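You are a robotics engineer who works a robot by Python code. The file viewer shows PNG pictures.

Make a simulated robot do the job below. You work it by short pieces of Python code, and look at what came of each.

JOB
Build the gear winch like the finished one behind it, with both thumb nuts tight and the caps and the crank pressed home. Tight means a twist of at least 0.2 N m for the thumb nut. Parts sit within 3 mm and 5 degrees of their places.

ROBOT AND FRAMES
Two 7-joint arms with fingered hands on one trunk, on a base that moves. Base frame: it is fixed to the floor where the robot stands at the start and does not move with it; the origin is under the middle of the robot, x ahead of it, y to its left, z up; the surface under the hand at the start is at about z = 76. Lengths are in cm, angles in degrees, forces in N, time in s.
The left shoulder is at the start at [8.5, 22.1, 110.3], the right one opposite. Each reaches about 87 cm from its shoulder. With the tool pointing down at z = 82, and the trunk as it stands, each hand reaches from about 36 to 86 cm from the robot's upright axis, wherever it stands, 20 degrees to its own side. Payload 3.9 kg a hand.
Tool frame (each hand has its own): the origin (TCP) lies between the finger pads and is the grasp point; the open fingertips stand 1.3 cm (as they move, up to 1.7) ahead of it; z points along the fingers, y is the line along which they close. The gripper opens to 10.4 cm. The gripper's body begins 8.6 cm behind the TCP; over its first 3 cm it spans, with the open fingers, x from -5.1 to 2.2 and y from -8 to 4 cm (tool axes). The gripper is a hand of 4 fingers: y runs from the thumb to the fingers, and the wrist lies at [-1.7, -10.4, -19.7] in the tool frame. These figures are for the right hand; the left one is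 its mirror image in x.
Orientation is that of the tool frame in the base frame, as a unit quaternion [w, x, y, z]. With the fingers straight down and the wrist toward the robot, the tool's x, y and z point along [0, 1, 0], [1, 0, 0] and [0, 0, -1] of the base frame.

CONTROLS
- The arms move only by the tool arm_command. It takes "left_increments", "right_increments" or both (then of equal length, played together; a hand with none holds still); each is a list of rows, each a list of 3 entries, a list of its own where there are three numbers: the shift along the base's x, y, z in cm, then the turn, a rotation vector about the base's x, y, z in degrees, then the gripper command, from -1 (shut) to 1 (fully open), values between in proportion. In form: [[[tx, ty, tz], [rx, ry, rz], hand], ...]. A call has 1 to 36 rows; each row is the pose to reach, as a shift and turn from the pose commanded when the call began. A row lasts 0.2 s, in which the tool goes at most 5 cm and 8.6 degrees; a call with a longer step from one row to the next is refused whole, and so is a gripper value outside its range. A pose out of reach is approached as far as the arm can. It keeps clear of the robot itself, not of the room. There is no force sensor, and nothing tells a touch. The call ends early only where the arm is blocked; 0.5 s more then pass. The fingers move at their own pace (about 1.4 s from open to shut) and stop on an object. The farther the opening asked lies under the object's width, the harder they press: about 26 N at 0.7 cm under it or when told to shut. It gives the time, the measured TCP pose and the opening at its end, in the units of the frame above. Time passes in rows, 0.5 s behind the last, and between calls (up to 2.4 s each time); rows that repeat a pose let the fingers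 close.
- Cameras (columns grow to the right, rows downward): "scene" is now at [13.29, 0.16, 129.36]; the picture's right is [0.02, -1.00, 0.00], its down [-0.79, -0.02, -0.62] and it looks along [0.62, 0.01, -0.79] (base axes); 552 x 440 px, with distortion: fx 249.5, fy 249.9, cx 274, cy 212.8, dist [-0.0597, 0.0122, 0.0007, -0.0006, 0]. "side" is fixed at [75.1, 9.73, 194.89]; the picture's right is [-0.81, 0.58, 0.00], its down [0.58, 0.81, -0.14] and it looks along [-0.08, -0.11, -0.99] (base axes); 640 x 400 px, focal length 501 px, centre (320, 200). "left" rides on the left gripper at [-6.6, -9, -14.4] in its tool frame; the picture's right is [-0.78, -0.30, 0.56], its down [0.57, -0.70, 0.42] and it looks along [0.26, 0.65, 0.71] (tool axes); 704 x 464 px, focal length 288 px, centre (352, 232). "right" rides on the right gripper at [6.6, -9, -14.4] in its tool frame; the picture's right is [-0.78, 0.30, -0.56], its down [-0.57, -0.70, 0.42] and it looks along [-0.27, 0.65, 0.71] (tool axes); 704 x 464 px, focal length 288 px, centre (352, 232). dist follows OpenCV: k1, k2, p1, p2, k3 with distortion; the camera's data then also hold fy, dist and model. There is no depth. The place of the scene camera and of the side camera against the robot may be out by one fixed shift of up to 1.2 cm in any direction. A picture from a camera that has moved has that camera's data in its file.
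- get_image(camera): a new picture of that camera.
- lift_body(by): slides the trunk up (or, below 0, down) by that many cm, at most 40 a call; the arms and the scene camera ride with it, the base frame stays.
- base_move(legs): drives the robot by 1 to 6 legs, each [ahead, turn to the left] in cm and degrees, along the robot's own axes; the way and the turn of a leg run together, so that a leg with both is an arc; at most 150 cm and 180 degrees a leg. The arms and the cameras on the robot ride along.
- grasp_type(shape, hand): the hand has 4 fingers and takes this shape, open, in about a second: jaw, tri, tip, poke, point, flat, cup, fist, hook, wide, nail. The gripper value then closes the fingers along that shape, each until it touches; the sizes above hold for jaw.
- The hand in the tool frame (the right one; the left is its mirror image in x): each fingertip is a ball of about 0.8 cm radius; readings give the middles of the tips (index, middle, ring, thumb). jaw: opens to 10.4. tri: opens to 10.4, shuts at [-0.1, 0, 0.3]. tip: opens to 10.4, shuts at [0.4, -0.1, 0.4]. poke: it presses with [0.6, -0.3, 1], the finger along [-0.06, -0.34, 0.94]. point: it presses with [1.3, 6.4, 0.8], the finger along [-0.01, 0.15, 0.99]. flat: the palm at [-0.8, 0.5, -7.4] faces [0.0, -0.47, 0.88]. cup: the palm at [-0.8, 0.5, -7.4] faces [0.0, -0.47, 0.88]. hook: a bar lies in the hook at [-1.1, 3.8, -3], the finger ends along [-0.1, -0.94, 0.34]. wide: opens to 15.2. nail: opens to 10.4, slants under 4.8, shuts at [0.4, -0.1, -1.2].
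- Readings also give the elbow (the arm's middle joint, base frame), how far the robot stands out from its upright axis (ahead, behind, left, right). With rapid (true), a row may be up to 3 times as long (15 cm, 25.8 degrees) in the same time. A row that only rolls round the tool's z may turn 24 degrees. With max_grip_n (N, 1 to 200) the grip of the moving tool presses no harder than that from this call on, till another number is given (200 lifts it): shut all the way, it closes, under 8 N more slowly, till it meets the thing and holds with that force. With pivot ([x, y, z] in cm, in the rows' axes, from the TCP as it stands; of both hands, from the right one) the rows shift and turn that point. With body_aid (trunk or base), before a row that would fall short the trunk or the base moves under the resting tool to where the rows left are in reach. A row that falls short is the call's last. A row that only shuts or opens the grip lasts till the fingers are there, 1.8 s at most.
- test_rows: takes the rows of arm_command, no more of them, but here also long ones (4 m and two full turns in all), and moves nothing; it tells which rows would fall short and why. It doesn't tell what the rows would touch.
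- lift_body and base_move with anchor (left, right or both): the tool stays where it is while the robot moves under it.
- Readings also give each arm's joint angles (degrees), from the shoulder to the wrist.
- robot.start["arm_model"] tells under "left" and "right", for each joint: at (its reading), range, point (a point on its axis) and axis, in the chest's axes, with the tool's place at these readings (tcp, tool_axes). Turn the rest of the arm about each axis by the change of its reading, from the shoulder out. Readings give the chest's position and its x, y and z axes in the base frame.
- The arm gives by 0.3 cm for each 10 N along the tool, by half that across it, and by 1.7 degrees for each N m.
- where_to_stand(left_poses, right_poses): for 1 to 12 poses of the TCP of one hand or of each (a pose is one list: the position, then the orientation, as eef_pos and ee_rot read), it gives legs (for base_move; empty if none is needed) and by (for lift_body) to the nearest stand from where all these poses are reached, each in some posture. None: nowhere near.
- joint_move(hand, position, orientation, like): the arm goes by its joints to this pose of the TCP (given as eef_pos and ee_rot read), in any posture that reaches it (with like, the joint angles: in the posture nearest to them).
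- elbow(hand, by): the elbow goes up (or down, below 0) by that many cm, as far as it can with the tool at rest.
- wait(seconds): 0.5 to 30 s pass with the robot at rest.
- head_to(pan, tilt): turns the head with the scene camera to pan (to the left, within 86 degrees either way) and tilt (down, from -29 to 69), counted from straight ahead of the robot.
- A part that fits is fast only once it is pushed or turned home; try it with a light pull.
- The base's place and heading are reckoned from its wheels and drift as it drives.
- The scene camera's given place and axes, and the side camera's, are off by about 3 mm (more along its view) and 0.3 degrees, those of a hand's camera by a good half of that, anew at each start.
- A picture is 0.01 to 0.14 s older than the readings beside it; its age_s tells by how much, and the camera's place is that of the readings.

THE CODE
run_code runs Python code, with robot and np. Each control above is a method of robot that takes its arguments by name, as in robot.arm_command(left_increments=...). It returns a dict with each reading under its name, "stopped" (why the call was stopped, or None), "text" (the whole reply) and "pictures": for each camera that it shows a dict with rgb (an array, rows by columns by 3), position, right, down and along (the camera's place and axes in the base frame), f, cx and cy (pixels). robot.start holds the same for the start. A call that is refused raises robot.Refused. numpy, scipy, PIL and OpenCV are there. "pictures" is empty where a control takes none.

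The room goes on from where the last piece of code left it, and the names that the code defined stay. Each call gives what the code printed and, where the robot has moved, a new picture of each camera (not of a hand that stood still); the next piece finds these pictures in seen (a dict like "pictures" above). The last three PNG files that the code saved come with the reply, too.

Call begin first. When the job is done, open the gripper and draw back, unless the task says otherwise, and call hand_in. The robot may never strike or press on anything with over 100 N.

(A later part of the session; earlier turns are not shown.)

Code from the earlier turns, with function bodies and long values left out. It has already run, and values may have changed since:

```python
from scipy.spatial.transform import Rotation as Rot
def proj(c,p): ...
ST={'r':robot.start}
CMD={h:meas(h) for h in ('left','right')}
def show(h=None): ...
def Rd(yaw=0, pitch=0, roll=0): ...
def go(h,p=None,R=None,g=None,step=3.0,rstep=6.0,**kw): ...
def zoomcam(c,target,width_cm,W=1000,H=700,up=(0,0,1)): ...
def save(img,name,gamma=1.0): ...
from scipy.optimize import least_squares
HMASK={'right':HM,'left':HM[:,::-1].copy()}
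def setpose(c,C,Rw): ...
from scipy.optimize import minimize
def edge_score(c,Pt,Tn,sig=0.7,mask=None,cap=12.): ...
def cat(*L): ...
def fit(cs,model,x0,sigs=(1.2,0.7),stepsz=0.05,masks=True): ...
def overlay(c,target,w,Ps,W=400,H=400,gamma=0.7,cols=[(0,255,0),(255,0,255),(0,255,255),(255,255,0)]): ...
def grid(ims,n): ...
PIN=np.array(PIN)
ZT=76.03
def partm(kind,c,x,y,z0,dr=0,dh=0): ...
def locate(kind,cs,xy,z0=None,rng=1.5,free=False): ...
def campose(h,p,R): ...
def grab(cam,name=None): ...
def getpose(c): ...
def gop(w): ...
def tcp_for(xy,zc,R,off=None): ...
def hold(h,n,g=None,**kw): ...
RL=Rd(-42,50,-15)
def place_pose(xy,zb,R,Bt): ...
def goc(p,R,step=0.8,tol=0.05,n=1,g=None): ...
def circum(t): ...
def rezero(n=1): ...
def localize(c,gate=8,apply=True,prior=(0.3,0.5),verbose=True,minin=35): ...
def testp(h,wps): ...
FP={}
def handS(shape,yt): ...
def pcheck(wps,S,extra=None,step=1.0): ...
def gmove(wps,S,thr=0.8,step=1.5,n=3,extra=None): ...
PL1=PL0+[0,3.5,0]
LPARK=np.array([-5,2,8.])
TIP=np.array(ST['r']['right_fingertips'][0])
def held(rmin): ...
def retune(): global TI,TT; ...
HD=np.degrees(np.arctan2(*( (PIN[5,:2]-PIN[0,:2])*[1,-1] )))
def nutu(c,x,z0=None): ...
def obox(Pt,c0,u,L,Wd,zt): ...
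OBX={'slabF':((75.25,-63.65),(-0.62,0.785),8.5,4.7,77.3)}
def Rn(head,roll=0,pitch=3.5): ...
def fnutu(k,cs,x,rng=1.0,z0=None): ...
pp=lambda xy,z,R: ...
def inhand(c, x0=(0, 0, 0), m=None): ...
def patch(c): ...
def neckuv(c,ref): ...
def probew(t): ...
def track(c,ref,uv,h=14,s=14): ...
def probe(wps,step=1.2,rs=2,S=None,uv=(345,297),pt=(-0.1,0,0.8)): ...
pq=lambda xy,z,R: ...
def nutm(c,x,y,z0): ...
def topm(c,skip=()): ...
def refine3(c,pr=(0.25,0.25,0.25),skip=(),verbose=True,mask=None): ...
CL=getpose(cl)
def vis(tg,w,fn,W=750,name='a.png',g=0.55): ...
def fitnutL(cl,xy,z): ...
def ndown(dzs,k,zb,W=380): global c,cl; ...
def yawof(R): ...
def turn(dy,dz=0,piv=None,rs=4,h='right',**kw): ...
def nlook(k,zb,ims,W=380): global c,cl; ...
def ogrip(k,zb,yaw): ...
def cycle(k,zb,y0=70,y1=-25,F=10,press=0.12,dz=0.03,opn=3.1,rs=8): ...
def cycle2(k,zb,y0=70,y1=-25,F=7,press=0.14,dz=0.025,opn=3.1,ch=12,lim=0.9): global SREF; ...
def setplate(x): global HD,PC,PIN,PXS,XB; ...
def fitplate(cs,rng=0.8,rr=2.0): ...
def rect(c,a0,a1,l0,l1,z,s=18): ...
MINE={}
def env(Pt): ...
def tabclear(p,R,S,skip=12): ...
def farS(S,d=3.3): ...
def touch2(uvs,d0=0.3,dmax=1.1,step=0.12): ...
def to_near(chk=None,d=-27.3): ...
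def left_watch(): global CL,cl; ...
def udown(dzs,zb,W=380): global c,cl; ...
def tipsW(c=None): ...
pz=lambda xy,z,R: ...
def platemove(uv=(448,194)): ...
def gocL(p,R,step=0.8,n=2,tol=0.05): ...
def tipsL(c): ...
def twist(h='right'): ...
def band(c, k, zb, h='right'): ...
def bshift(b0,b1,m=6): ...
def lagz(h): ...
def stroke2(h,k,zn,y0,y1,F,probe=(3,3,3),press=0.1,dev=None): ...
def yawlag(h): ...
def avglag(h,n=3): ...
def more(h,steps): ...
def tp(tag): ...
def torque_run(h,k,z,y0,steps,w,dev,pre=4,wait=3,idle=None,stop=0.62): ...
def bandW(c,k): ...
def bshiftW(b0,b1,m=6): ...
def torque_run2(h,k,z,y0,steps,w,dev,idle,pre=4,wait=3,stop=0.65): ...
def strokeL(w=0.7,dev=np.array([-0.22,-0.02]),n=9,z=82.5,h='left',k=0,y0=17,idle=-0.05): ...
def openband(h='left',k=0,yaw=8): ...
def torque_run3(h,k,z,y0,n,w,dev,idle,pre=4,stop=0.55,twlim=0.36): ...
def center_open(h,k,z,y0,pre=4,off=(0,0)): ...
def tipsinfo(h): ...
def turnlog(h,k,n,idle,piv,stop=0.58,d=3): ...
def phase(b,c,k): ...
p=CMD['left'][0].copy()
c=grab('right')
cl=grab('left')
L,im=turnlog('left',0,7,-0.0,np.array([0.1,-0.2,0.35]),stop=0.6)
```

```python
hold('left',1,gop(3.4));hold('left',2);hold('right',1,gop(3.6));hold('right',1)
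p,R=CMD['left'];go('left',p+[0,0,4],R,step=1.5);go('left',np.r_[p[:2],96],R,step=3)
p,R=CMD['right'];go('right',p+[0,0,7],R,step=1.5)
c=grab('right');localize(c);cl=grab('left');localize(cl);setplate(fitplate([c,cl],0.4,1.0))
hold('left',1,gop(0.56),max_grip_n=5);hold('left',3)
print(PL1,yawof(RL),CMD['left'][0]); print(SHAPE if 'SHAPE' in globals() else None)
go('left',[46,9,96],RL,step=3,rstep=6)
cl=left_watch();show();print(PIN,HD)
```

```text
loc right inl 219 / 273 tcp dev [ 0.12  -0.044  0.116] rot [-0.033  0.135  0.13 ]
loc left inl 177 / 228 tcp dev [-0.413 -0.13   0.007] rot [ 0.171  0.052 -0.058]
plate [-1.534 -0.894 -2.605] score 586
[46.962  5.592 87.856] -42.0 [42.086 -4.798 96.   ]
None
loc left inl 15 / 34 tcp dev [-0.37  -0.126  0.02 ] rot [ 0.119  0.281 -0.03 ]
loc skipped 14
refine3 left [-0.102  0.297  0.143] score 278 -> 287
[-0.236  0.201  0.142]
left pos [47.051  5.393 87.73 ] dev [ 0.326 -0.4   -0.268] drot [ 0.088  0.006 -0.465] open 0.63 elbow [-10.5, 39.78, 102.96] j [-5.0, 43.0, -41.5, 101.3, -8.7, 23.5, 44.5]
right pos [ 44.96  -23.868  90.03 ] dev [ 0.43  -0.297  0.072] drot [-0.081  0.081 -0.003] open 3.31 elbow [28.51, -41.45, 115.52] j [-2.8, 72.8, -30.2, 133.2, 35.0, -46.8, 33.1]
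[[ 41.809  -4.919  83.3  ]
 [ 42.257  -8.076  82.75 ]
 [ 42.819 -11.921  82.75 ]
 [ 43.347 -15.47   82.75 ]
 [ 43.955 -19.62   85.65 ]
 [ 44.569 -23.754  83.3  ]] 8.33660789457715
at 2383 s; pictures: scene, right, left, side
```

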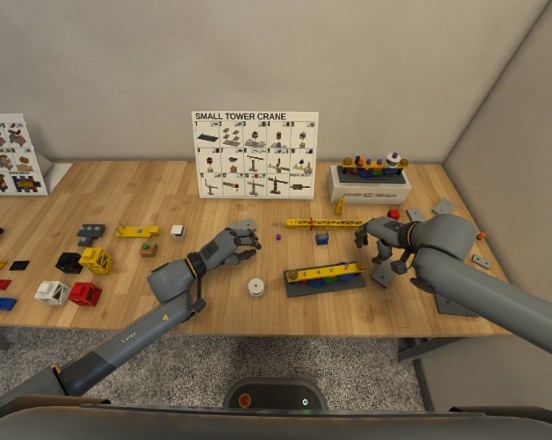

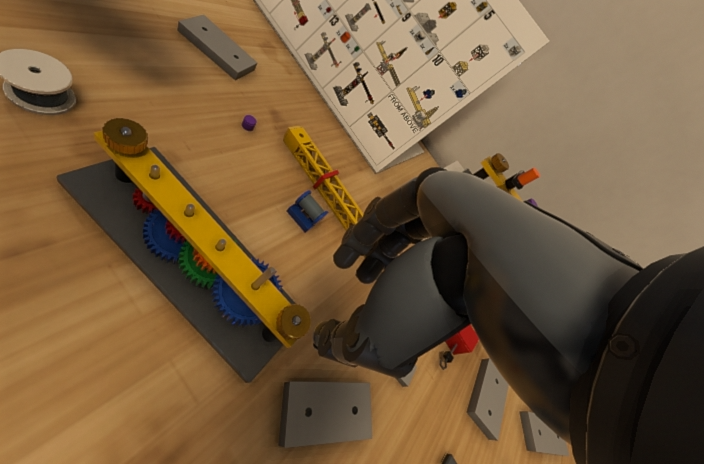

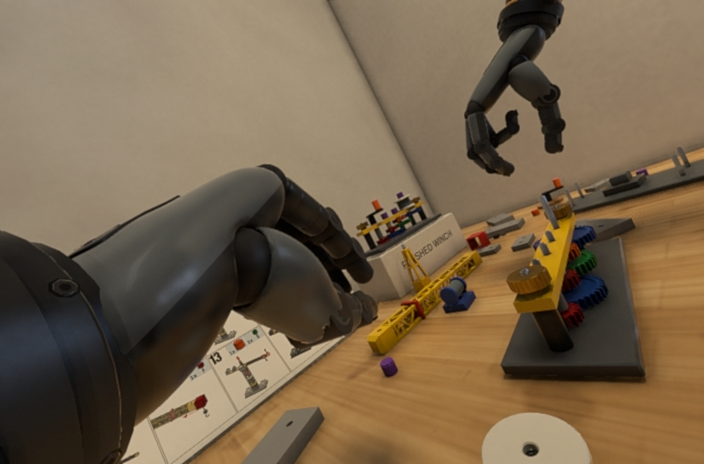

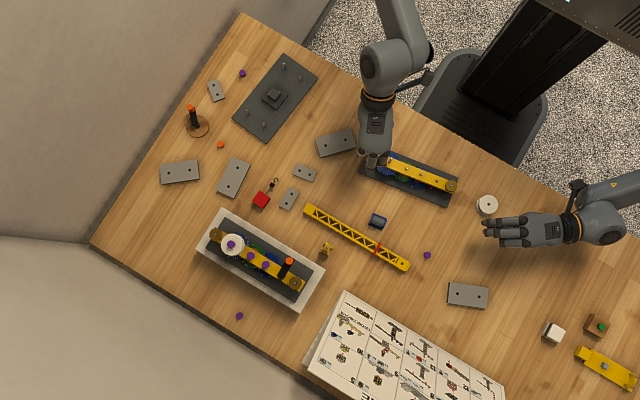

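```python
print(MINE,LPARK,FP.keys(),TIP)
print(OBX)
c=grab('right');localize(c);cl=grab('left');setpose(cl,*CL)
x=locate('drum',[c,cl],[40.17,5.22],rng=0.6,free=True);print(x);XD=x
vis(np.r_[x[:2],ZT+1.4],8,lambda cc:[partm('drum',cc,*x[:2],ZT)[0]],600)
```

```text
{'nut0': (array([43.074, -4.632]), 1.3, 81.6, 83.1), 'drumT': ((40.17, 5.22), 2.2, 76, 78.9)} [-5.  2.  8.] dict_keys(['red2', 'white2', 'purple3', 'nut2', 'blue2', 'green', 'nut1', 'post2', 'sheet_tr', 'sheet_foot', 'box_rl', 'box_rr', 'lnut', 'rnut', 'dcap', 'cap3', 'cap2']) [1.29 6.35 0.02]
{'slabF': ((75.25, -63.65), (-0.62, 0.785), 8.5, 4.7, 77.3), 'slabA': ((43.5, -28.2), (6.6, -6.3), 9.2, -4.8, 77.3), 'slabB': ((53.3, -33.2), (0.1, -1), 5.4, 3.3, 77.0), 'slabC': ((59.5, -34.4), (0, -1), 3.1, 5.6, 77.0), 'cbase': ((53.6, -47.3), (-1, 0.11), 21, 11, 77.2), 'bluew': ((55, -13.2), (0, -1), 3.9, 3.5, 79.3), 'trolley': ((59, -39.7), (0, -1), 3.5, 8.5, 79.3), 'slabD': ((59.6, -47.8), (0, -1), 5.2, 9.6, 77.3)}
loc right inl 243 / 316 tcp dev [ 0.151 -0.058  0.097] rot [-0.02   0.086  0.162]
[40.207  5.288  0.018 -0.086]
at 2383 s; pictures: a.png
```

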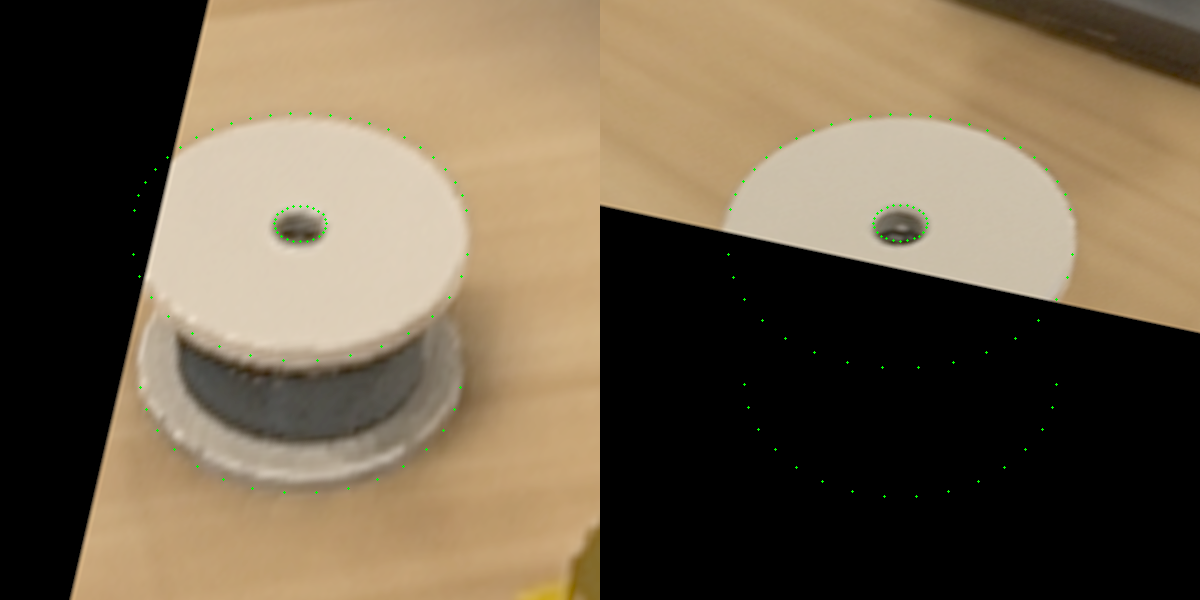

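```python
def setmine(placed=()):
    for k in list(MINE): 
        if k!='drumT': MINE.pop(k)
    for k in (0,5): MINE['nut%d'%k]=(PIN[k,:2].copy(),1.3,81.6,83.1)
    if 'drum' in PLACED: MINE['drum']=(PIN[4,:2].copy(),2.2,81.6,84.45)
    for k in (2,3):
        if 'cap%d'%k in PLACED: MINE['cap%d'%k]=(PIN[k,:2].copy(),0.75,81.6,83.0)
    if 'cap4' in PLACED: MINE['cap4']=(PIN[4,:2].copy(),0.75,84.4,85.8)
PLACED=set();setmine();MINE.pop('drumT')
go('left',PL1+[0,4,7],RL,step=2.5);go('left',PL1+[-1,22,10],RL,step=3)
RDm=Rd(28,1.0);OFFD=np.array([-0.1,-0.05,0.35]);xd=XD[:2].copy()
hold('right',1,gop(5.8));hold('right',2)
S=handS('tri',3.7)
wps=[(np.array([44,-15,92.]),RDm),(tcp_for(xd,90,RDm,OFFD),RDm),(tcp_for(xd,ZT+1.3,RDm,OFFD),RDm)]
print(testp('right',wps));pcheck(wps,S)
gmove(wps[:2],S,thr=1.0,step=2.5,n=6)
gmove([(tcp_for(xd,ZT+5.5,RDm,OFFD),RDm)],S,thr=1.0,step=1.5)
retune();c=rezero();show('right');x=locate('drum',[c],xd,rng=0.5);print(x)
save(overlay(c,np.r_[x[:2],ZT+2],12,[partm('drum',c,*x[:2],ZT)[0]],600,600),'a.png')
```

```text
every row is in reach
pcheck (4.4, 'pin4', 21, 71, array([ 44.5, -22.6,  90.2])) ikerr 0.00 [ 16.  25. -72. 105.  -8. -60.  56.]
min clear 4.58 now (np.float64(9.912281059621922), 'nut0', np.int64(10))
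min clear 5.58 now (np.float64(5.488151537909712), 'nut0', np.int64(39))
loc right inl 123 / 150 tcp dev [ 0.063 -0.088  0.041] rot [-0.188  0.154  0.158]
heading 25.115869452303404
loc right inl 128 / 156 tcp dev [-0.302  0.01   0.062] rot [0.023 0.183 0.008]
right pos [40.562  5.294 81.88 ] dev [ 0.302 -0.01  -0.062] drot [-0.023 -0.183 -0.008] open 5.64 elbow [29.18, -22.09, 100.17] j [17.7, 26.7, -70.0, 112.0, -4.5, -66.8, 53.3]
[40.206  5.21 ]
at 2392 s; pictures: scene, right, left, side, a.png
```

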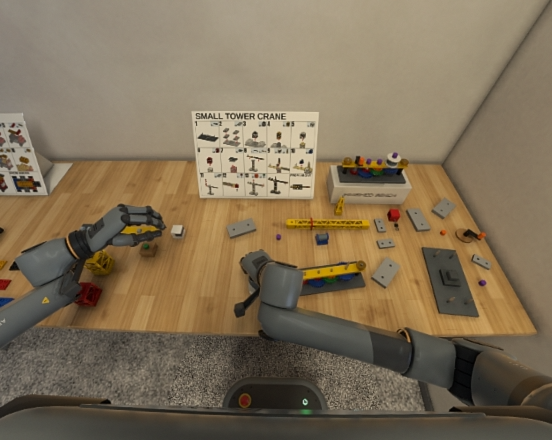

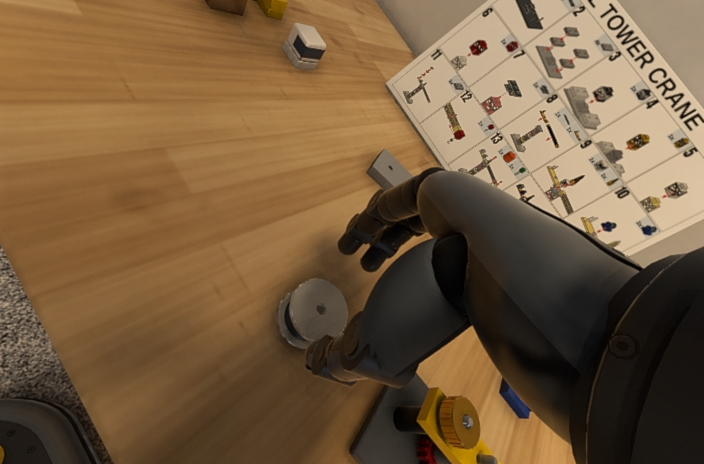

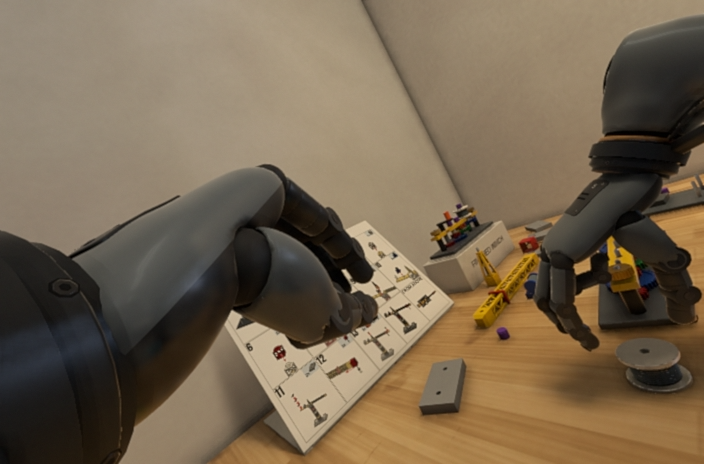

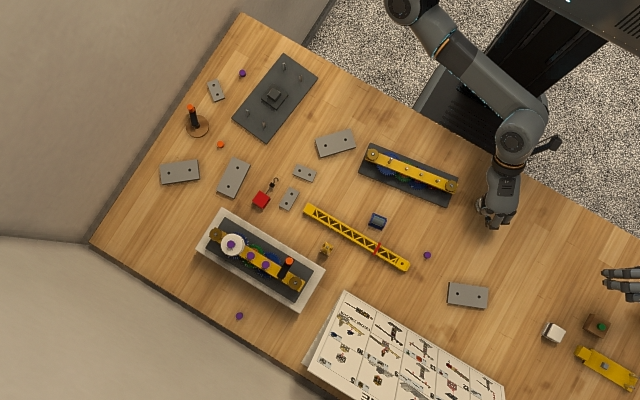

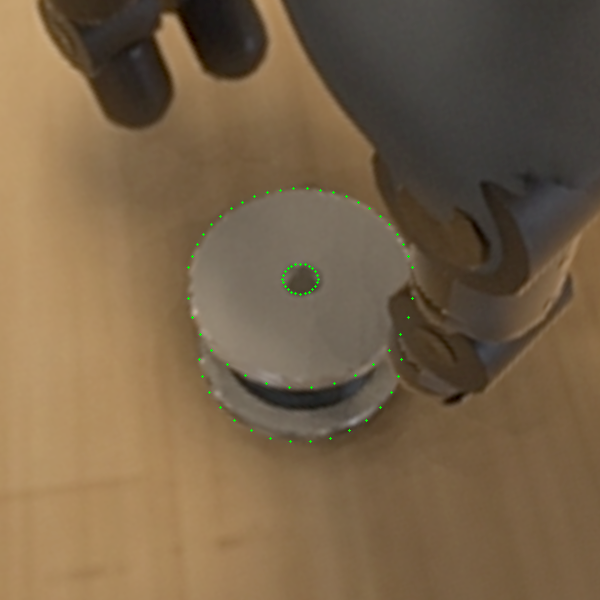

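```python
xd=x[:2].copy()
goc(tcp_for(xd,ZT+3.0,RDm,OFFD),RDm,step=1.0);c=goc(tcp_for(xd,ZT+1.25,RDm,OFFD),RDm,step=0.6)
print(ST['r']['right_fingertips'])
hold('right',1,-1,max_grip_n=6);r=hold('right',4);print(r['right_opening'],r['right_fingertips'],circum(r['right_fingertips']))
c=grab('right');o=localize(c);cl=grab('left');localize(cl,gate=16,prior=(0.6,0.8))
vis(np.r_[xd,ZT+1.4],9,lambda cc:[partm('drum',cc,*xd,ZT)[0]],600)
```

```text
loc right inl 139 / 172 tcp dev [ 0.016 -0.092  0.052] rot [-0.133  0.184  0.193]
loc right inl 147 / 176 tcp dev [ 0.056 -0.069  0.02 ] rot [-0.066  0.111  0.16 ]
loc right inl 138 / 184 tcp dev [-0.033 -0.093  0.027] rot [-0.197  0.159  0.174]
loc right inl 148 / 193 tcp dev [-0.07  -0.06   0.086] rot [-0.164  0.174  0.16 ]
[[1.03, 3.64, 0.43], [-1.09, 3.65, 0.37], [-3.02, -0.69, -5.4], [0.02, -3.67, 0.31]]
2.65 [[0.83, 1.87, 0.36], [-1.1, 1.99, 0.49], [-3.05, -0.4, -6.29], [0.03, -2.47, 0.29]] (array([-0.266, -0.172]), np.float64(2.3171781533131974))
loc right inl 132 / 181 tcp dev [-0.034 -0.028  0.059] rot [-0.126 -0.005  0.128]
loc left inl 31 / 61 tcp dev [-0.089 -0.396 -0.338] rot [ 0.154 -0.141 -0.152]
at 2398 s; pictures: scene, right, side, a.png
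```

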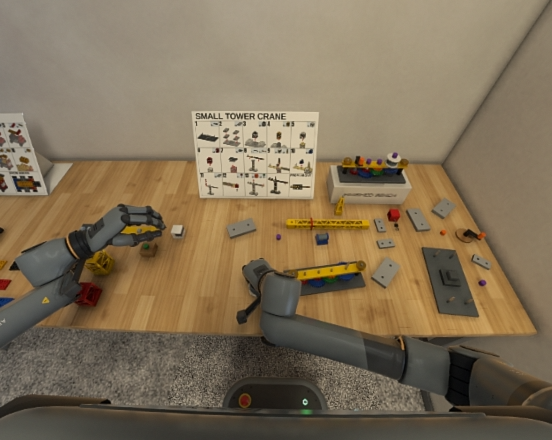

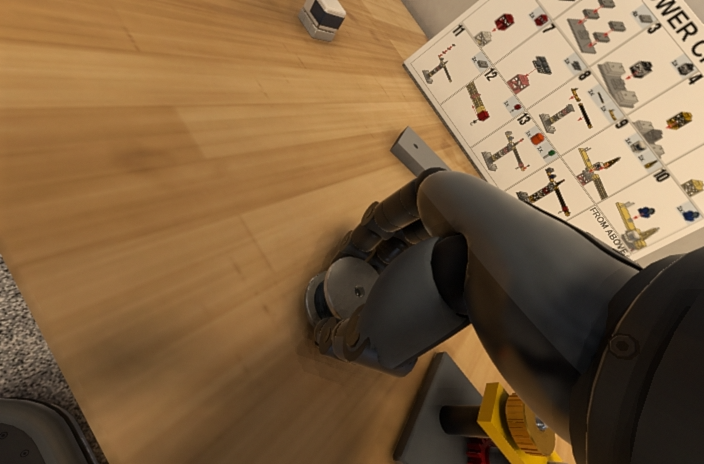

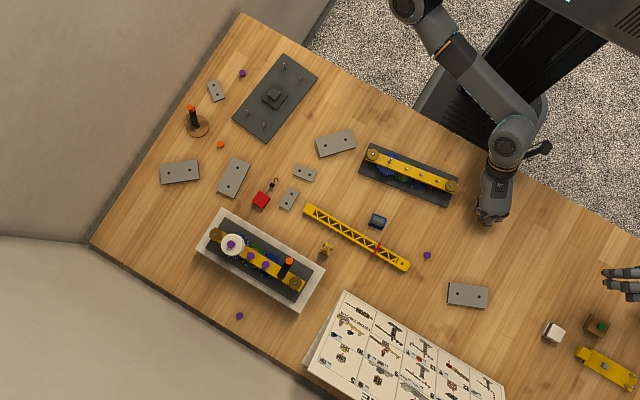

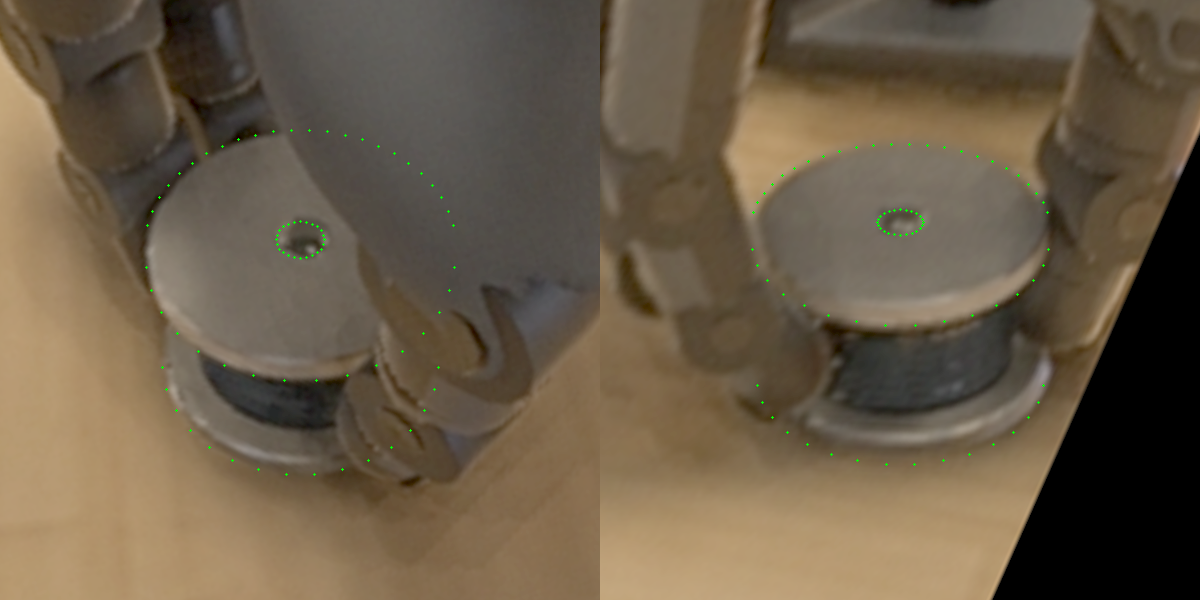

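```python
go('right',CMD['right'][0]+[0,0,0.4],step=0.2);go('right',CMD['right'][0]+[0,0,2.1],step=0.7);r=ST['r'];print(r['right_opening'],r['right_fingertips'],circum(r['right_fingertips']))
CLp=getpose(cl)
c=grab('right');o=localize(c);cl=grab('left');setpose(cl,*CLp)
vis(np.r_[xd,ZT+3.9],9,lambda cc:[partm('drum',cc,*xd,ZT+2.5)[0]],600)
```

```text
2.65 [[0.83, 1.87, 0.36], [-1.1, 1.99, 0.49], [-2.98, -0.51, -6.32], [0.03, -2.47, 0.29]] (array([-0.266, -0.172]), np.float64(2.3171781533131974))
loc right inl 130 / 158 tcp dev [ 0.068 -0.11   0.175] rot [-0.076  0.029  0.139]
at 2400 s; pictures: scene, right, side, a.png
```

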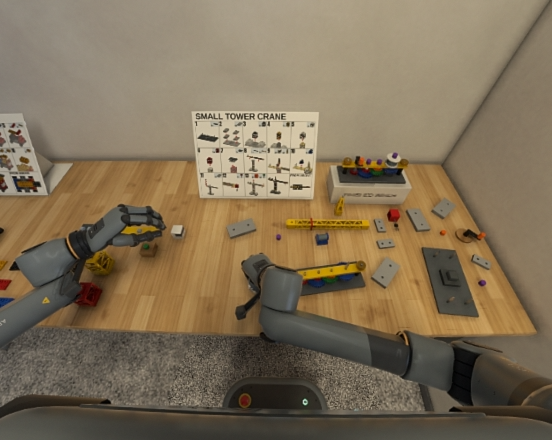

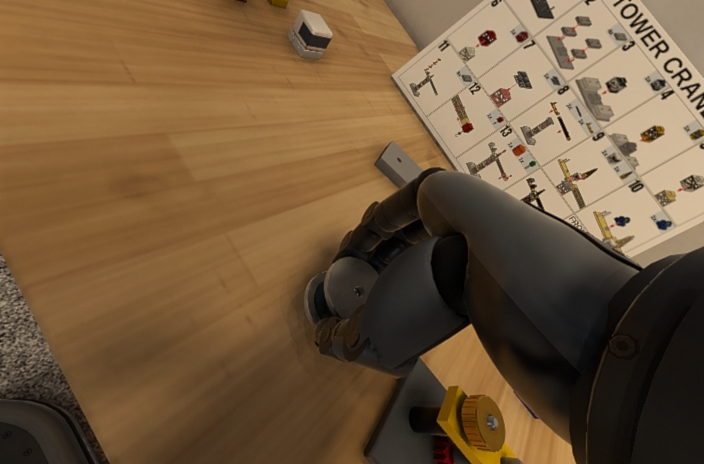

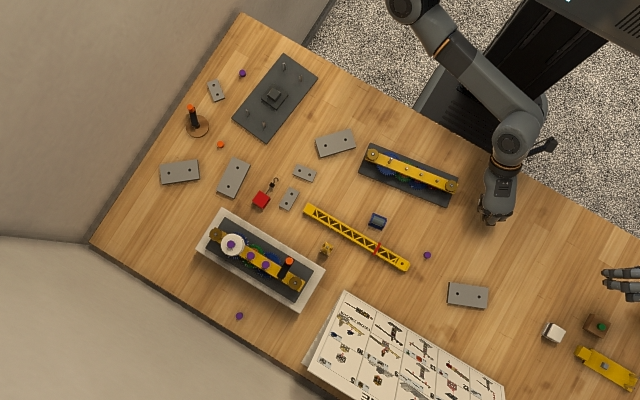

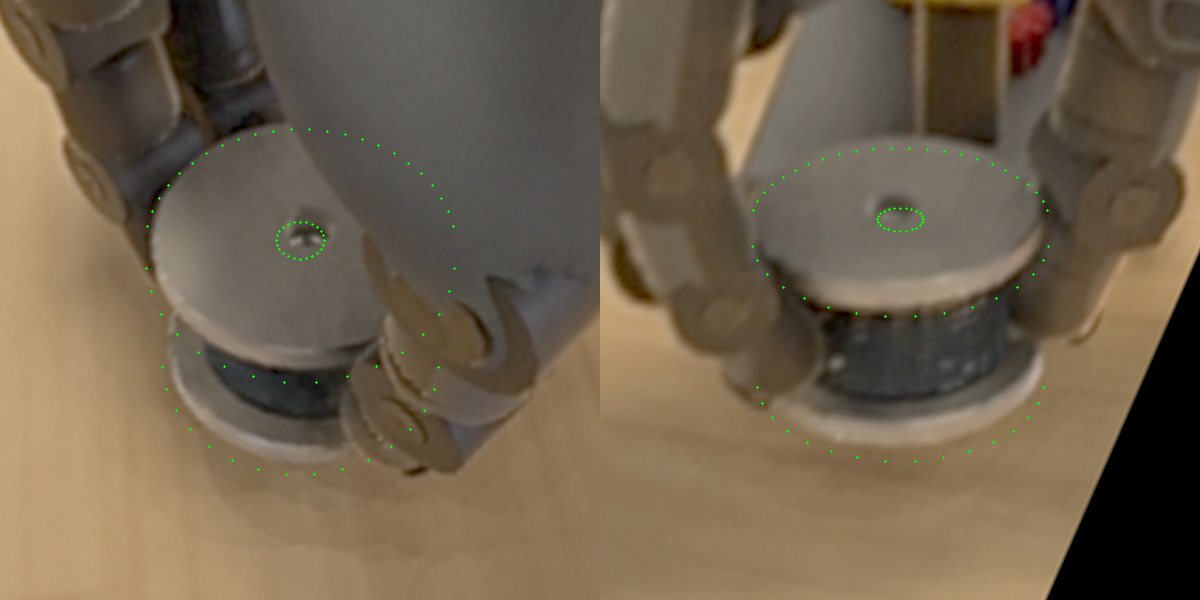

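```python
def tcirc(c,B,n,r,h,side=None,N=40,half=1.4):
    n=np.array(n,float)/np.linalg.norm(n);O=np.array(B)+n*h;d=O-np.array(c['position']);d-=n*(d@n);d/=np.linalg.norm(d);e=np.cross(n,d)
    a=np.linspace(0,2*np.pi,N,endpoint=False) if side is None else np.linspace(-half,half,N//2)+(np.pi if side=='near' else 0)
    return O+r*(np.outer(np.cos(a),d)+np.outer(np.sin(a),e)),np.outer(-np.sin(a),d)+np.outer(np.cos(a),e)
def tsil(c,B,n,r,h0,h1,N=5):
    n=np.array(n,float)/np.linalg.norm(n);d=np.array(B)-np.array(c['position']);d-=n*(d@n);D=np.linalg.norm(d);d/=D;e=np.cross(n,d);s=r/D
    return np.vstack([np.array(B)+np.outer(np.linspace(h0,h1,N),n)+r*(sg*e*np.sqrt(1-s*s)-d*s) for sg in(-1,1)]),np.tile(n,(2*N,1))
def drumm(c,x):
    B=x[:3];n=[x[3]/10,x[4]/10,1];r=2.19;h=2.75;t=0.25
    return cat(tcirc(c,B,n,r,h,'far',48),tcirc(c,B,n,r,h,'near',32,1.1),tcirc(c,B,n,r,h-t,'near',32,1.0),tcirc(c,B,n,r,0,'near',40,1.1),tcirc(c,B,n,r,t,'near',24,1.0),tcirc(c,B,n,1.62,t,'near',24,0.9),tcirc(c,B,n,0.34,h,None,24))
BD=CMD['right'][1].inv().apply(np.r_[xd,ZT+2.65]-c['true'][0]) if 'true' in c else None
print(BD,c.get('true'))
p0=CMD['right'][0]
go('right',np.r_[p0[:2],91.0],RDm,step=1.5);held(2.0)
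go('right',place_pose(PIN[4],88.2,RDm,BD),RDm,step=1.5);held(2.0)
retune();rezero();show('right')
go('left',PL1+[0,4,7],RL,step=3);cl=left_watch()
c=goc(place_pose(PIN[4],86.5,RDm,BD),RDm,step=0.8);held(2.0)
cl=grab('left');setpose(cl,*CL);refine3(c,skip=(4,));refine3(cl);CL=getpose(cl)
x=fit([c,cl],drumm,[*PIN[4,:2],86.5,0,0],sigs=(2.0,1.2,0.7),stepsz=0.1);print(x,PIN[4],np.degrees(x[3:]/10))
vis(np.r_[PIN[4,:2],86.5],10,lambda cc:[drumm(cc,x)[0],topm(cc)[0]],750)
```

```text
[-0.031 -0.146  1.599] (array([40.295,  5.292, 80.281]), Rotation.from_matrix(array([[-0.472,  0.882,  0.015],
                            [ 0.882,  0.472,  0.007],
                            [-0.001,  0.016, -1.   ]])))
r 2.32 r 2.32 loc right inl 239 / 307 tcp dev [ 0.066 -0.042 -0.051] rot [-0.033  0.078  0.16 ]
heading 25.115030089025158
loc right inl 258 / 319 tcp dev [-0.3    0.183 -0.011] rot [-0.068  0.17   0.003]
right pos [ 44.408 -19.767  89.77 ] dev [ 0.3   -0.183  0.011] drot [ 0.068 -0.17  -0.003] open 2.65 elbow [29.33, -40.09, 113.88] j [1.6, 69.2, -37.1, 134.2, 29.3, -48.7, 35.1]
loc left inl 18 / 34 tcp dev [-0.326 -0.285 -0.012] rot [ 0.032  0.297 -0.107]
loc left inl 19 / 26 tcp dev [-0.318 -0.297 -0.038] rot [ 0.024 -0.046  0.005]
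refine3 left [-0.056  0.174  0.107] score 283 -> 296
[-0.127 -0.07   0.03 ]
loc right inl 260 / 313 tcp dev [ 0.036  0.002 -0.031] rot [-0.1   -0.32   0.091]
r 2.32 refine3 right [ 0.012 -0.004  0.013] score 248 -> 253
refine3 left [-0.049  0.135  0.054] score 299 -> 300
[ 44.357 -19.681  86.193  -1.152  -1.068] [ 43.955 -19.62   85.65 ] [-6.599 -6.117]
at 2411 s; pictures: scene, right, left, side, a.png
```

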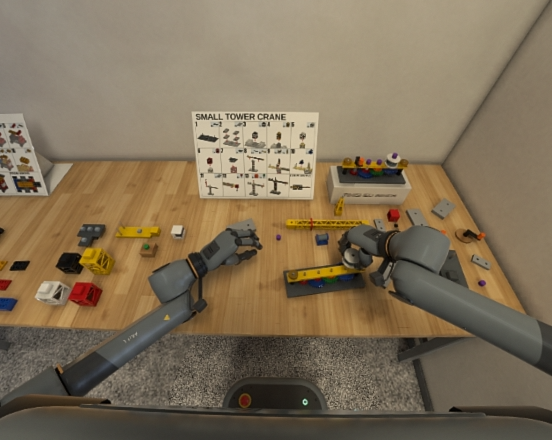

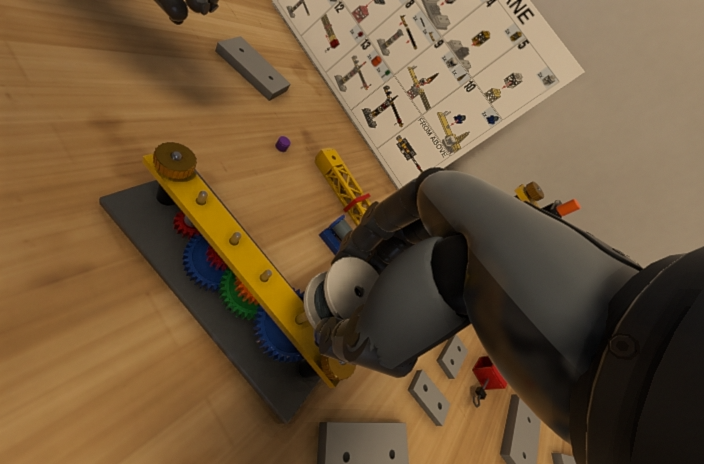

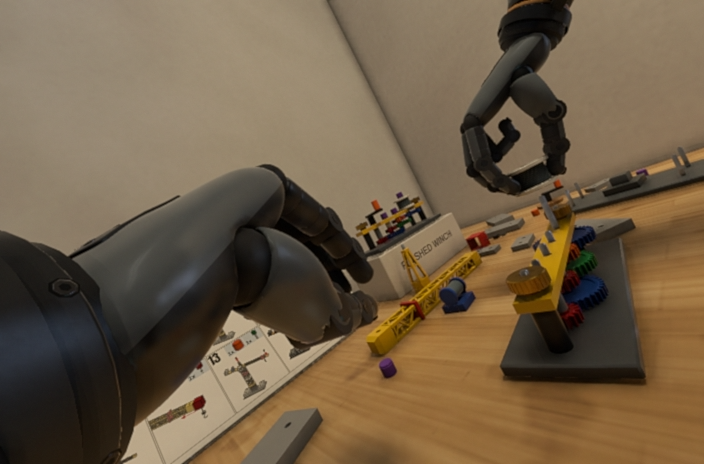

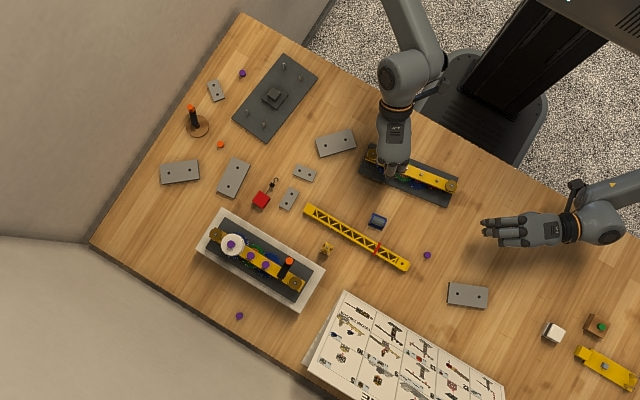

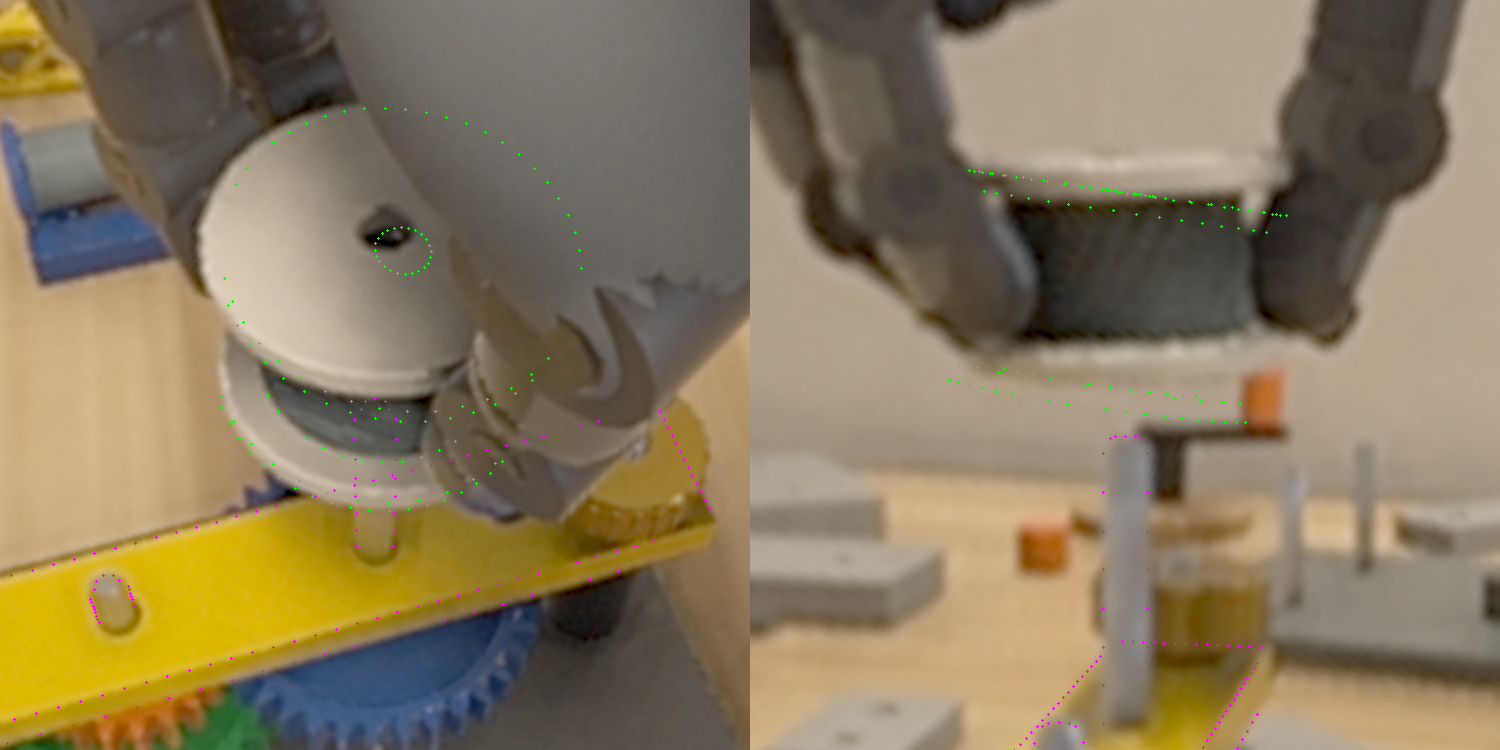

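```python
def fitp(cs,model,x0,sig,sigs=(1.2,0.7),st=0.05):
    x0=np.array(x0,float);x=x0.copy()
    for sg in sigs:
        f=lambda x:-sum(edge_score(c,*model(c,x),sig=sg,mask=HMASK.get(c.get('hand')),cap=6.) for c in cs)+(((x-x0)/sig)**2).sum()
        x=minimize(f,x,method='Nelder-Mead',options=dict(initial_simplex=np.vstack([x,x+np.eye(len(x))*st]),xatol=2e-3,fatol=1e-3)).x
    return x
x=fitp([c,cl],drumm,[*PIN[4,:2],86.6,0,0],np.array([.1,.1,.1,.15,.15]));print(x,PIN[4],np.degrees(x[3:]/10),cl['position'],c['position'])
tg=np.r_[PIN[4,:2],87.4]
save(grid([overlay(cc,tg,7,f,700,600,0.6) for f in (lambda cc:[],) for cc,f in ((c,[]),(cl,[]),(c,[drumm(c,x)[0]]),(cl,[drumm(cl,x)[0],topm(cl)[0]]))],2),'a.png')
```

```text
[ 43.977 -19.684  86.703   0.29   -0.359] [ 43.955 -19.62   85.65 ] [ 1.662 -2.059] [31.614 15.549 91.183] [ 33.004 -17.955 102.277]
at 2411 s; pictures: a.png
```

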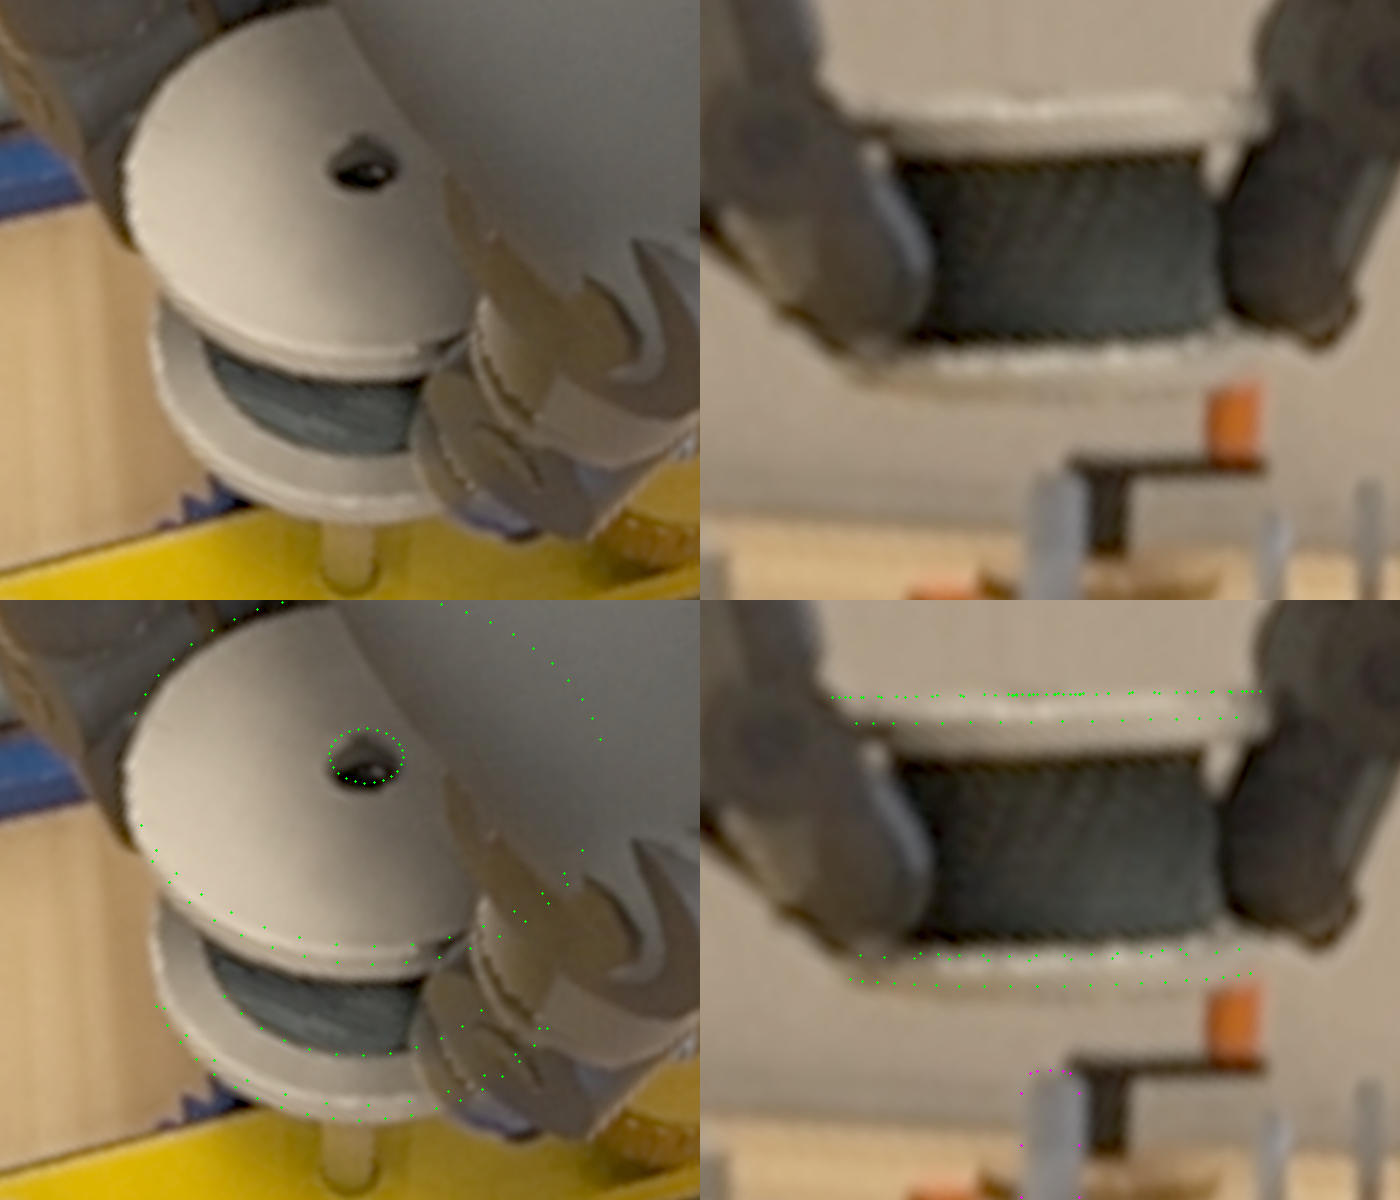

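```python
def drumm(c,x,h=2.6):
    B=x[:3];n=[x[3]/10,x[4]/10,1];r=2.19;t=0.25
    return cat(tcirc(c,B,n,r,h,'far',48),tcirc(c,B,n,r,h-t,'near',40,1.0),tcirc(c,B,n,r,0,'near',40,1.1),tcirc(c,B,n,1.6,t,'near',32,0.9),tcirc(c,B,n,0.34,h,None,24))
for x0 in ([*PIN[4,:2],86.62,0.4,0],[*PIN[4,:2],86.7,0.3,-0.1]):
    x=fitp([c,cl],drumm,x0,np.array([.15,.15,.15,.25,.25]));print(x,np.degrees(x[3:]/10))
save(grid([overlay(cc,tg,7,f,700,600,0.6) for cc,f in ((c,[drumm(c,x)[0]]),(cl,[drumm(cl,x)[0],topm(cl)[0]]))],2),'a.png')
```

```text
[ 43.924 -19.754  86.605   0.248  -0.754] [ 1.419 -4.319]
[ 43.959 -19.743  86.604   0.175  -0.825] [ 1.003 -4.726]
at 2411 s; pictures: a.png
```

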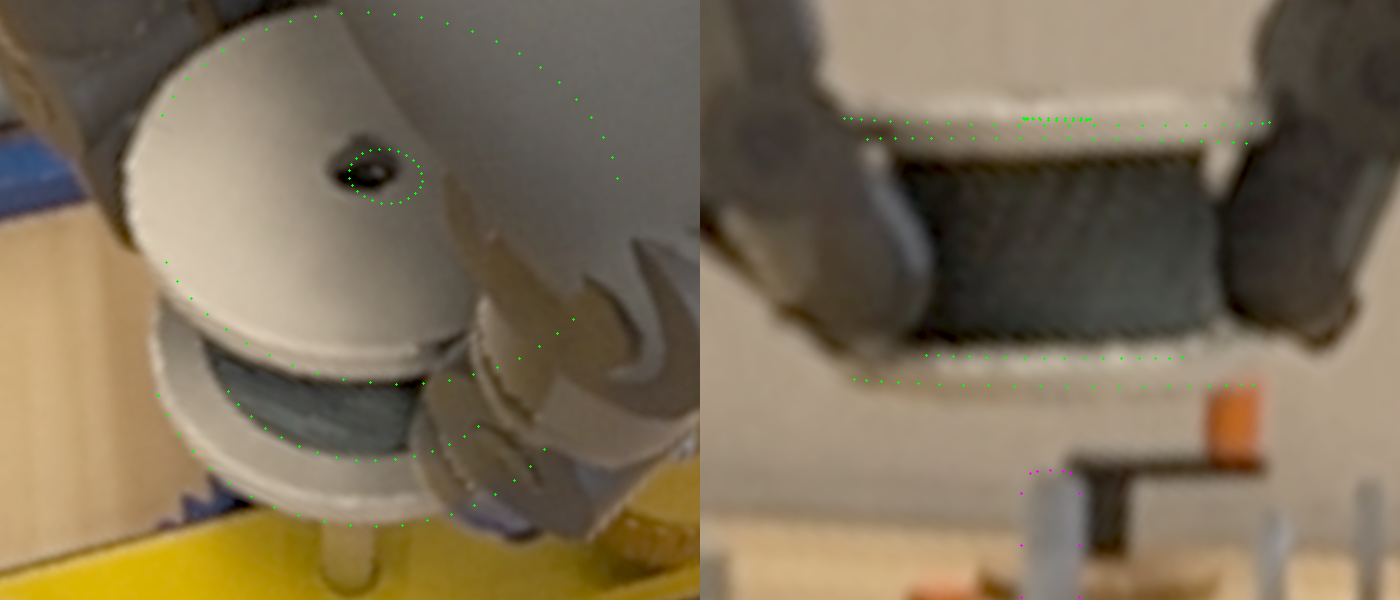

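```python
def curvefit(obs,x0,prior,x0w=None):
    # obs: list of (cam, curvefn(c,x)->pts, [(u,v)...])
    x0=np.array(x0,float)
    def f(x):
        o=[]
        for z,fn,uv in obs:
            q=np.atleast_2d(proj(z,fn(z,x)));uv=np.array(uv,float);s=np.linalg.norm(x[:3]-z['position'])/z['f']
            if len(q)==1: o+=list((q[0]-uv[0])*s*2);continue
            A,B=q[:-1],q[1:];d=B-A;L=(d**2).sum(1)+1e-12
            for p in uv:
                t=np.clip(((p-A)*d).sum(1)/L,0,1);e=p-(A+t[:,None]*d);i=np.linalg.norm(e,axis=1).argmin();o.append(np.linalg.norm(e[i])*np.sign(d[i,0]*e[i,1]-d[i,1]*e[i,0])*s)
        return np.r_[np.array(o)/0.03,(x-x0)/prior]
    s=least_squares(f,x0,loss='soft_l1');print('res',(s.fun[:-len(x0)]*0.03).round(2));return s.x
zr=zoomcam(c,tg,7,700,600);zl=zoomcam(cl,tg,7,700,600);N_=lambda x:[x[3]/10,x[4]/10,1];sh=lambda L:[(u-700,v) for u,v in L]
ring=lambda r,h,side:(lambda z,x:tcirc(z,x[:3],N_(x),r(x),h(x),side,120,1.9 if side else 0)[0])
R1=lambda x:2.19;RC=lambda x:x[7];H_=lambda x:x[5];T_=lambda x:x[6]
obs=[(zr,ring(R1,H_,'far'),[(330,7),(250,27),(170,83),(128,165)]),(zr,ring(R1,lambda x:x[5]-x[6],'near'),[(260,360),(350,381),(410,379)]),(zr,lambda z,x:[x[:3]+np.array(N_(x))*x[5]],[(363,165)]),
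 (zr,ring(RC,T_,'near'),[(240,412),(300,445),(360,455),(405,452)]),(zr,ring(R1,lambda x:0,'near'),[(165,420),(215,478),(290,513),(370,524),(420,521)]),
 (zl,ring(R1,H_,'far'),sh([(900,103),(1050,90),(1200,93)])),(zl,ring(R1,lambda x:x[5]-x[6],'near'),sh([(900,160),(1000,160),(1100,155),(1190,150)])),(zl,ring(RC,T_,'near'),sh([(930,347),(1030,345),(1130,338),(1200,328)])),
 (zl,lambda z,x:tsil(z,x[:3],N_(x),x[7],0,2.6)[0][:5],sh([(1203,170)])),(zl,lambda z,x:tsil(z,x[:3],N_(x),x[7],0,2.6)[0][5:],sh([(893,180)])),(zl,ring(R1,lambda x:0,'near'),sh([(950,398),(1050,398),(1150,390)]))]
x=curvefit(obs,[*PIN[4,:2],86.6,0,0,2.7,0.25,1.6],np.array([1,1,1,1,1,.2,.1,.1]));print(x,np.degrees(x[3:5]/10))
save(grid([overlay(cc,tg,7,f,700,600,0.6) for cc,f in ((c,[drumm(c,x,x[5])[0]]),(cl,[drumm(cl,x,x[5])[0],topm(cl)[0]]))],2),'a.png')
```

```text
res [ 0.   -0.   -0.03 -0.03 -0.06 -0.02 -0.01  0.01 -0.    0.03  0.02  0.02  0.02  0.02  0.01 -0.03 -0.02  0.    0.02  0.05 -0.03 -0.01  0.01  0.01  0.03  0.01
 -0.02 -0.03 -0.03 -0.13  0.05  0.    0.02  0.01]
[ 43.882 -19.774  86.677   0.517   0.077   2.686   0.418   1.638] [2.96  0.441]
at 2411 s; pictures: a.png
```

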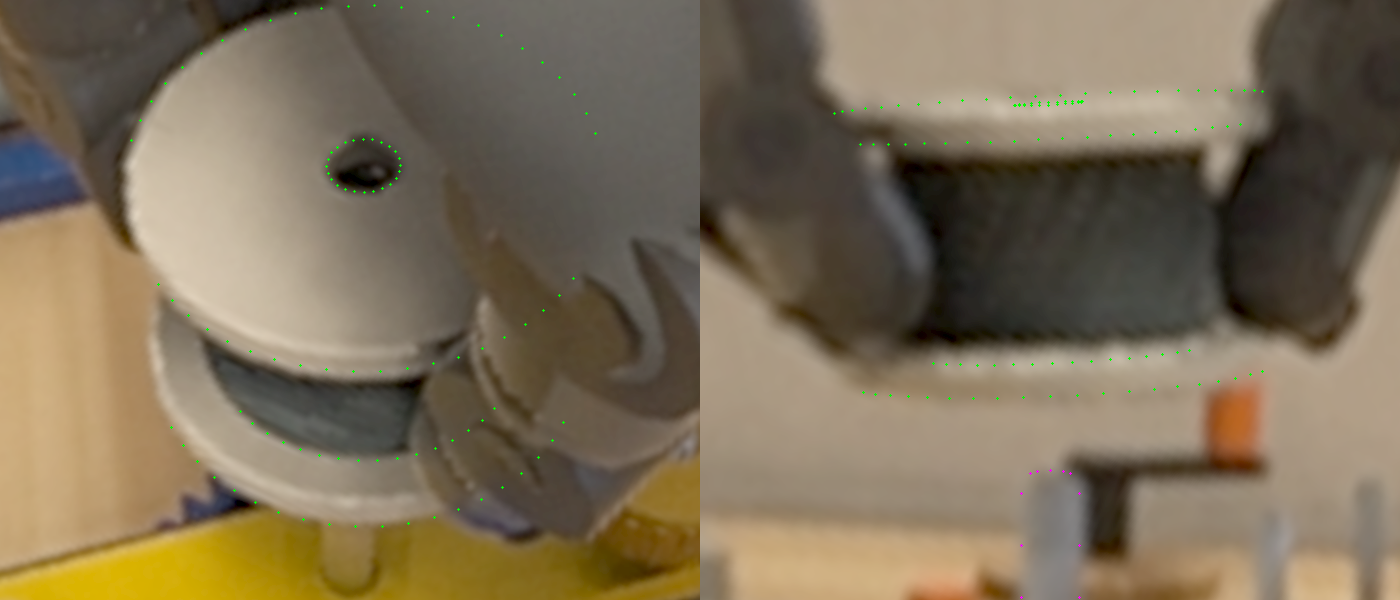

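```python
def toolof(c):
    C,Rw=getpose(c);p0,R0_=c['cmd'];C0,Rw0=campose('right',p0,R0_)
    Q=Rw*Rw0.inv() if isinstance(Rw,Rot) else Rot.from_matrix(Rw@Rw0.T)
    R=Q*R0_;return C-Q.apply(C0-p0),R
pt,Rt=toolof(c);print(pt,c['true'][0],np.degrees((Rt*c['true'][1].inv()).as_rotvec()))
def align(n):
    n=np.array(n,float)/np.linalg.norm(n);ax=np.cross(n,[0,0,1]);s=np.linalg.norm(ax);return Rot.from_rotvec(ax/max(s,1e-9)*np.arcsin(s))
BD=Rt.inv().apply(x[:3]-pt);ND=Rt.inv().apply(N_(x));RD2=align(RDm.apply(ND))*RDm;print(BD,ND,np.degrees((RD2*RDm.inv()).as_rotvec()))
c=goc(place_pose(PIN[4],86.5,RD2,BD),RD2,step=0.3);c=goc(place_pose(PIN[4],86.1,RD2,BD),RD2,step=0.3);held(2.0)
cl=grab('left');setpose(cl,*CL);refine3(c,skip=(4,));pt,Rt=toolof(c);nn=Rt.apply(ND);x=np.r_[pt+Rt.apply(BD),nn[:2]*10];print(x,PIN[4])
tg=np.r_[PIN[4,:2],86.6]
save(grid([overlay(cc,tg,7,f,700,700,0.6) for cc,f in ((c,[drumm(c,x,2.69)[0],topm(c)[0]]),(cl,[drumm(cl,x,2.69)[0],topm(cl)[0]]))],2),'a.png')
```

```text
[ 44.092 -19.539  88.084] [ 44.08  -19.535  88.071] [-0. -0.  0.]
[-0.103 -0.327  1.4  ] [-0.022  0.071 -0.999] [ 0.336 -3.277  0.   ]
loc right inl 233 / 287 tcp dev [-0.062  0.085 -0.022] rot [ 0.122 -0.152  0.082]
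loc right inl 237 / 292 tcp dev [-0.027  0.049 -0.019] rot [ 0.107 -0.118  0.104]
loc right inl 247 / 301 tcp dev [-0.053  0.08   0.007] rot [ 0.079 -0.115  0.087]
loc right inl 237 / 282 tcp dev [-0.088  0.069 -0.022] rot [ 0.092 -0.105  0.086]
r 2.32 refine3 right [-0.019  0.006  0.083] score 228 -> 235
[ 43.898 -19.615  86.155  -0.018  -0.016] [ 43.955 -19.62   85.65 ]
at 2413 s; pictures: scene, right, side, a.png
```

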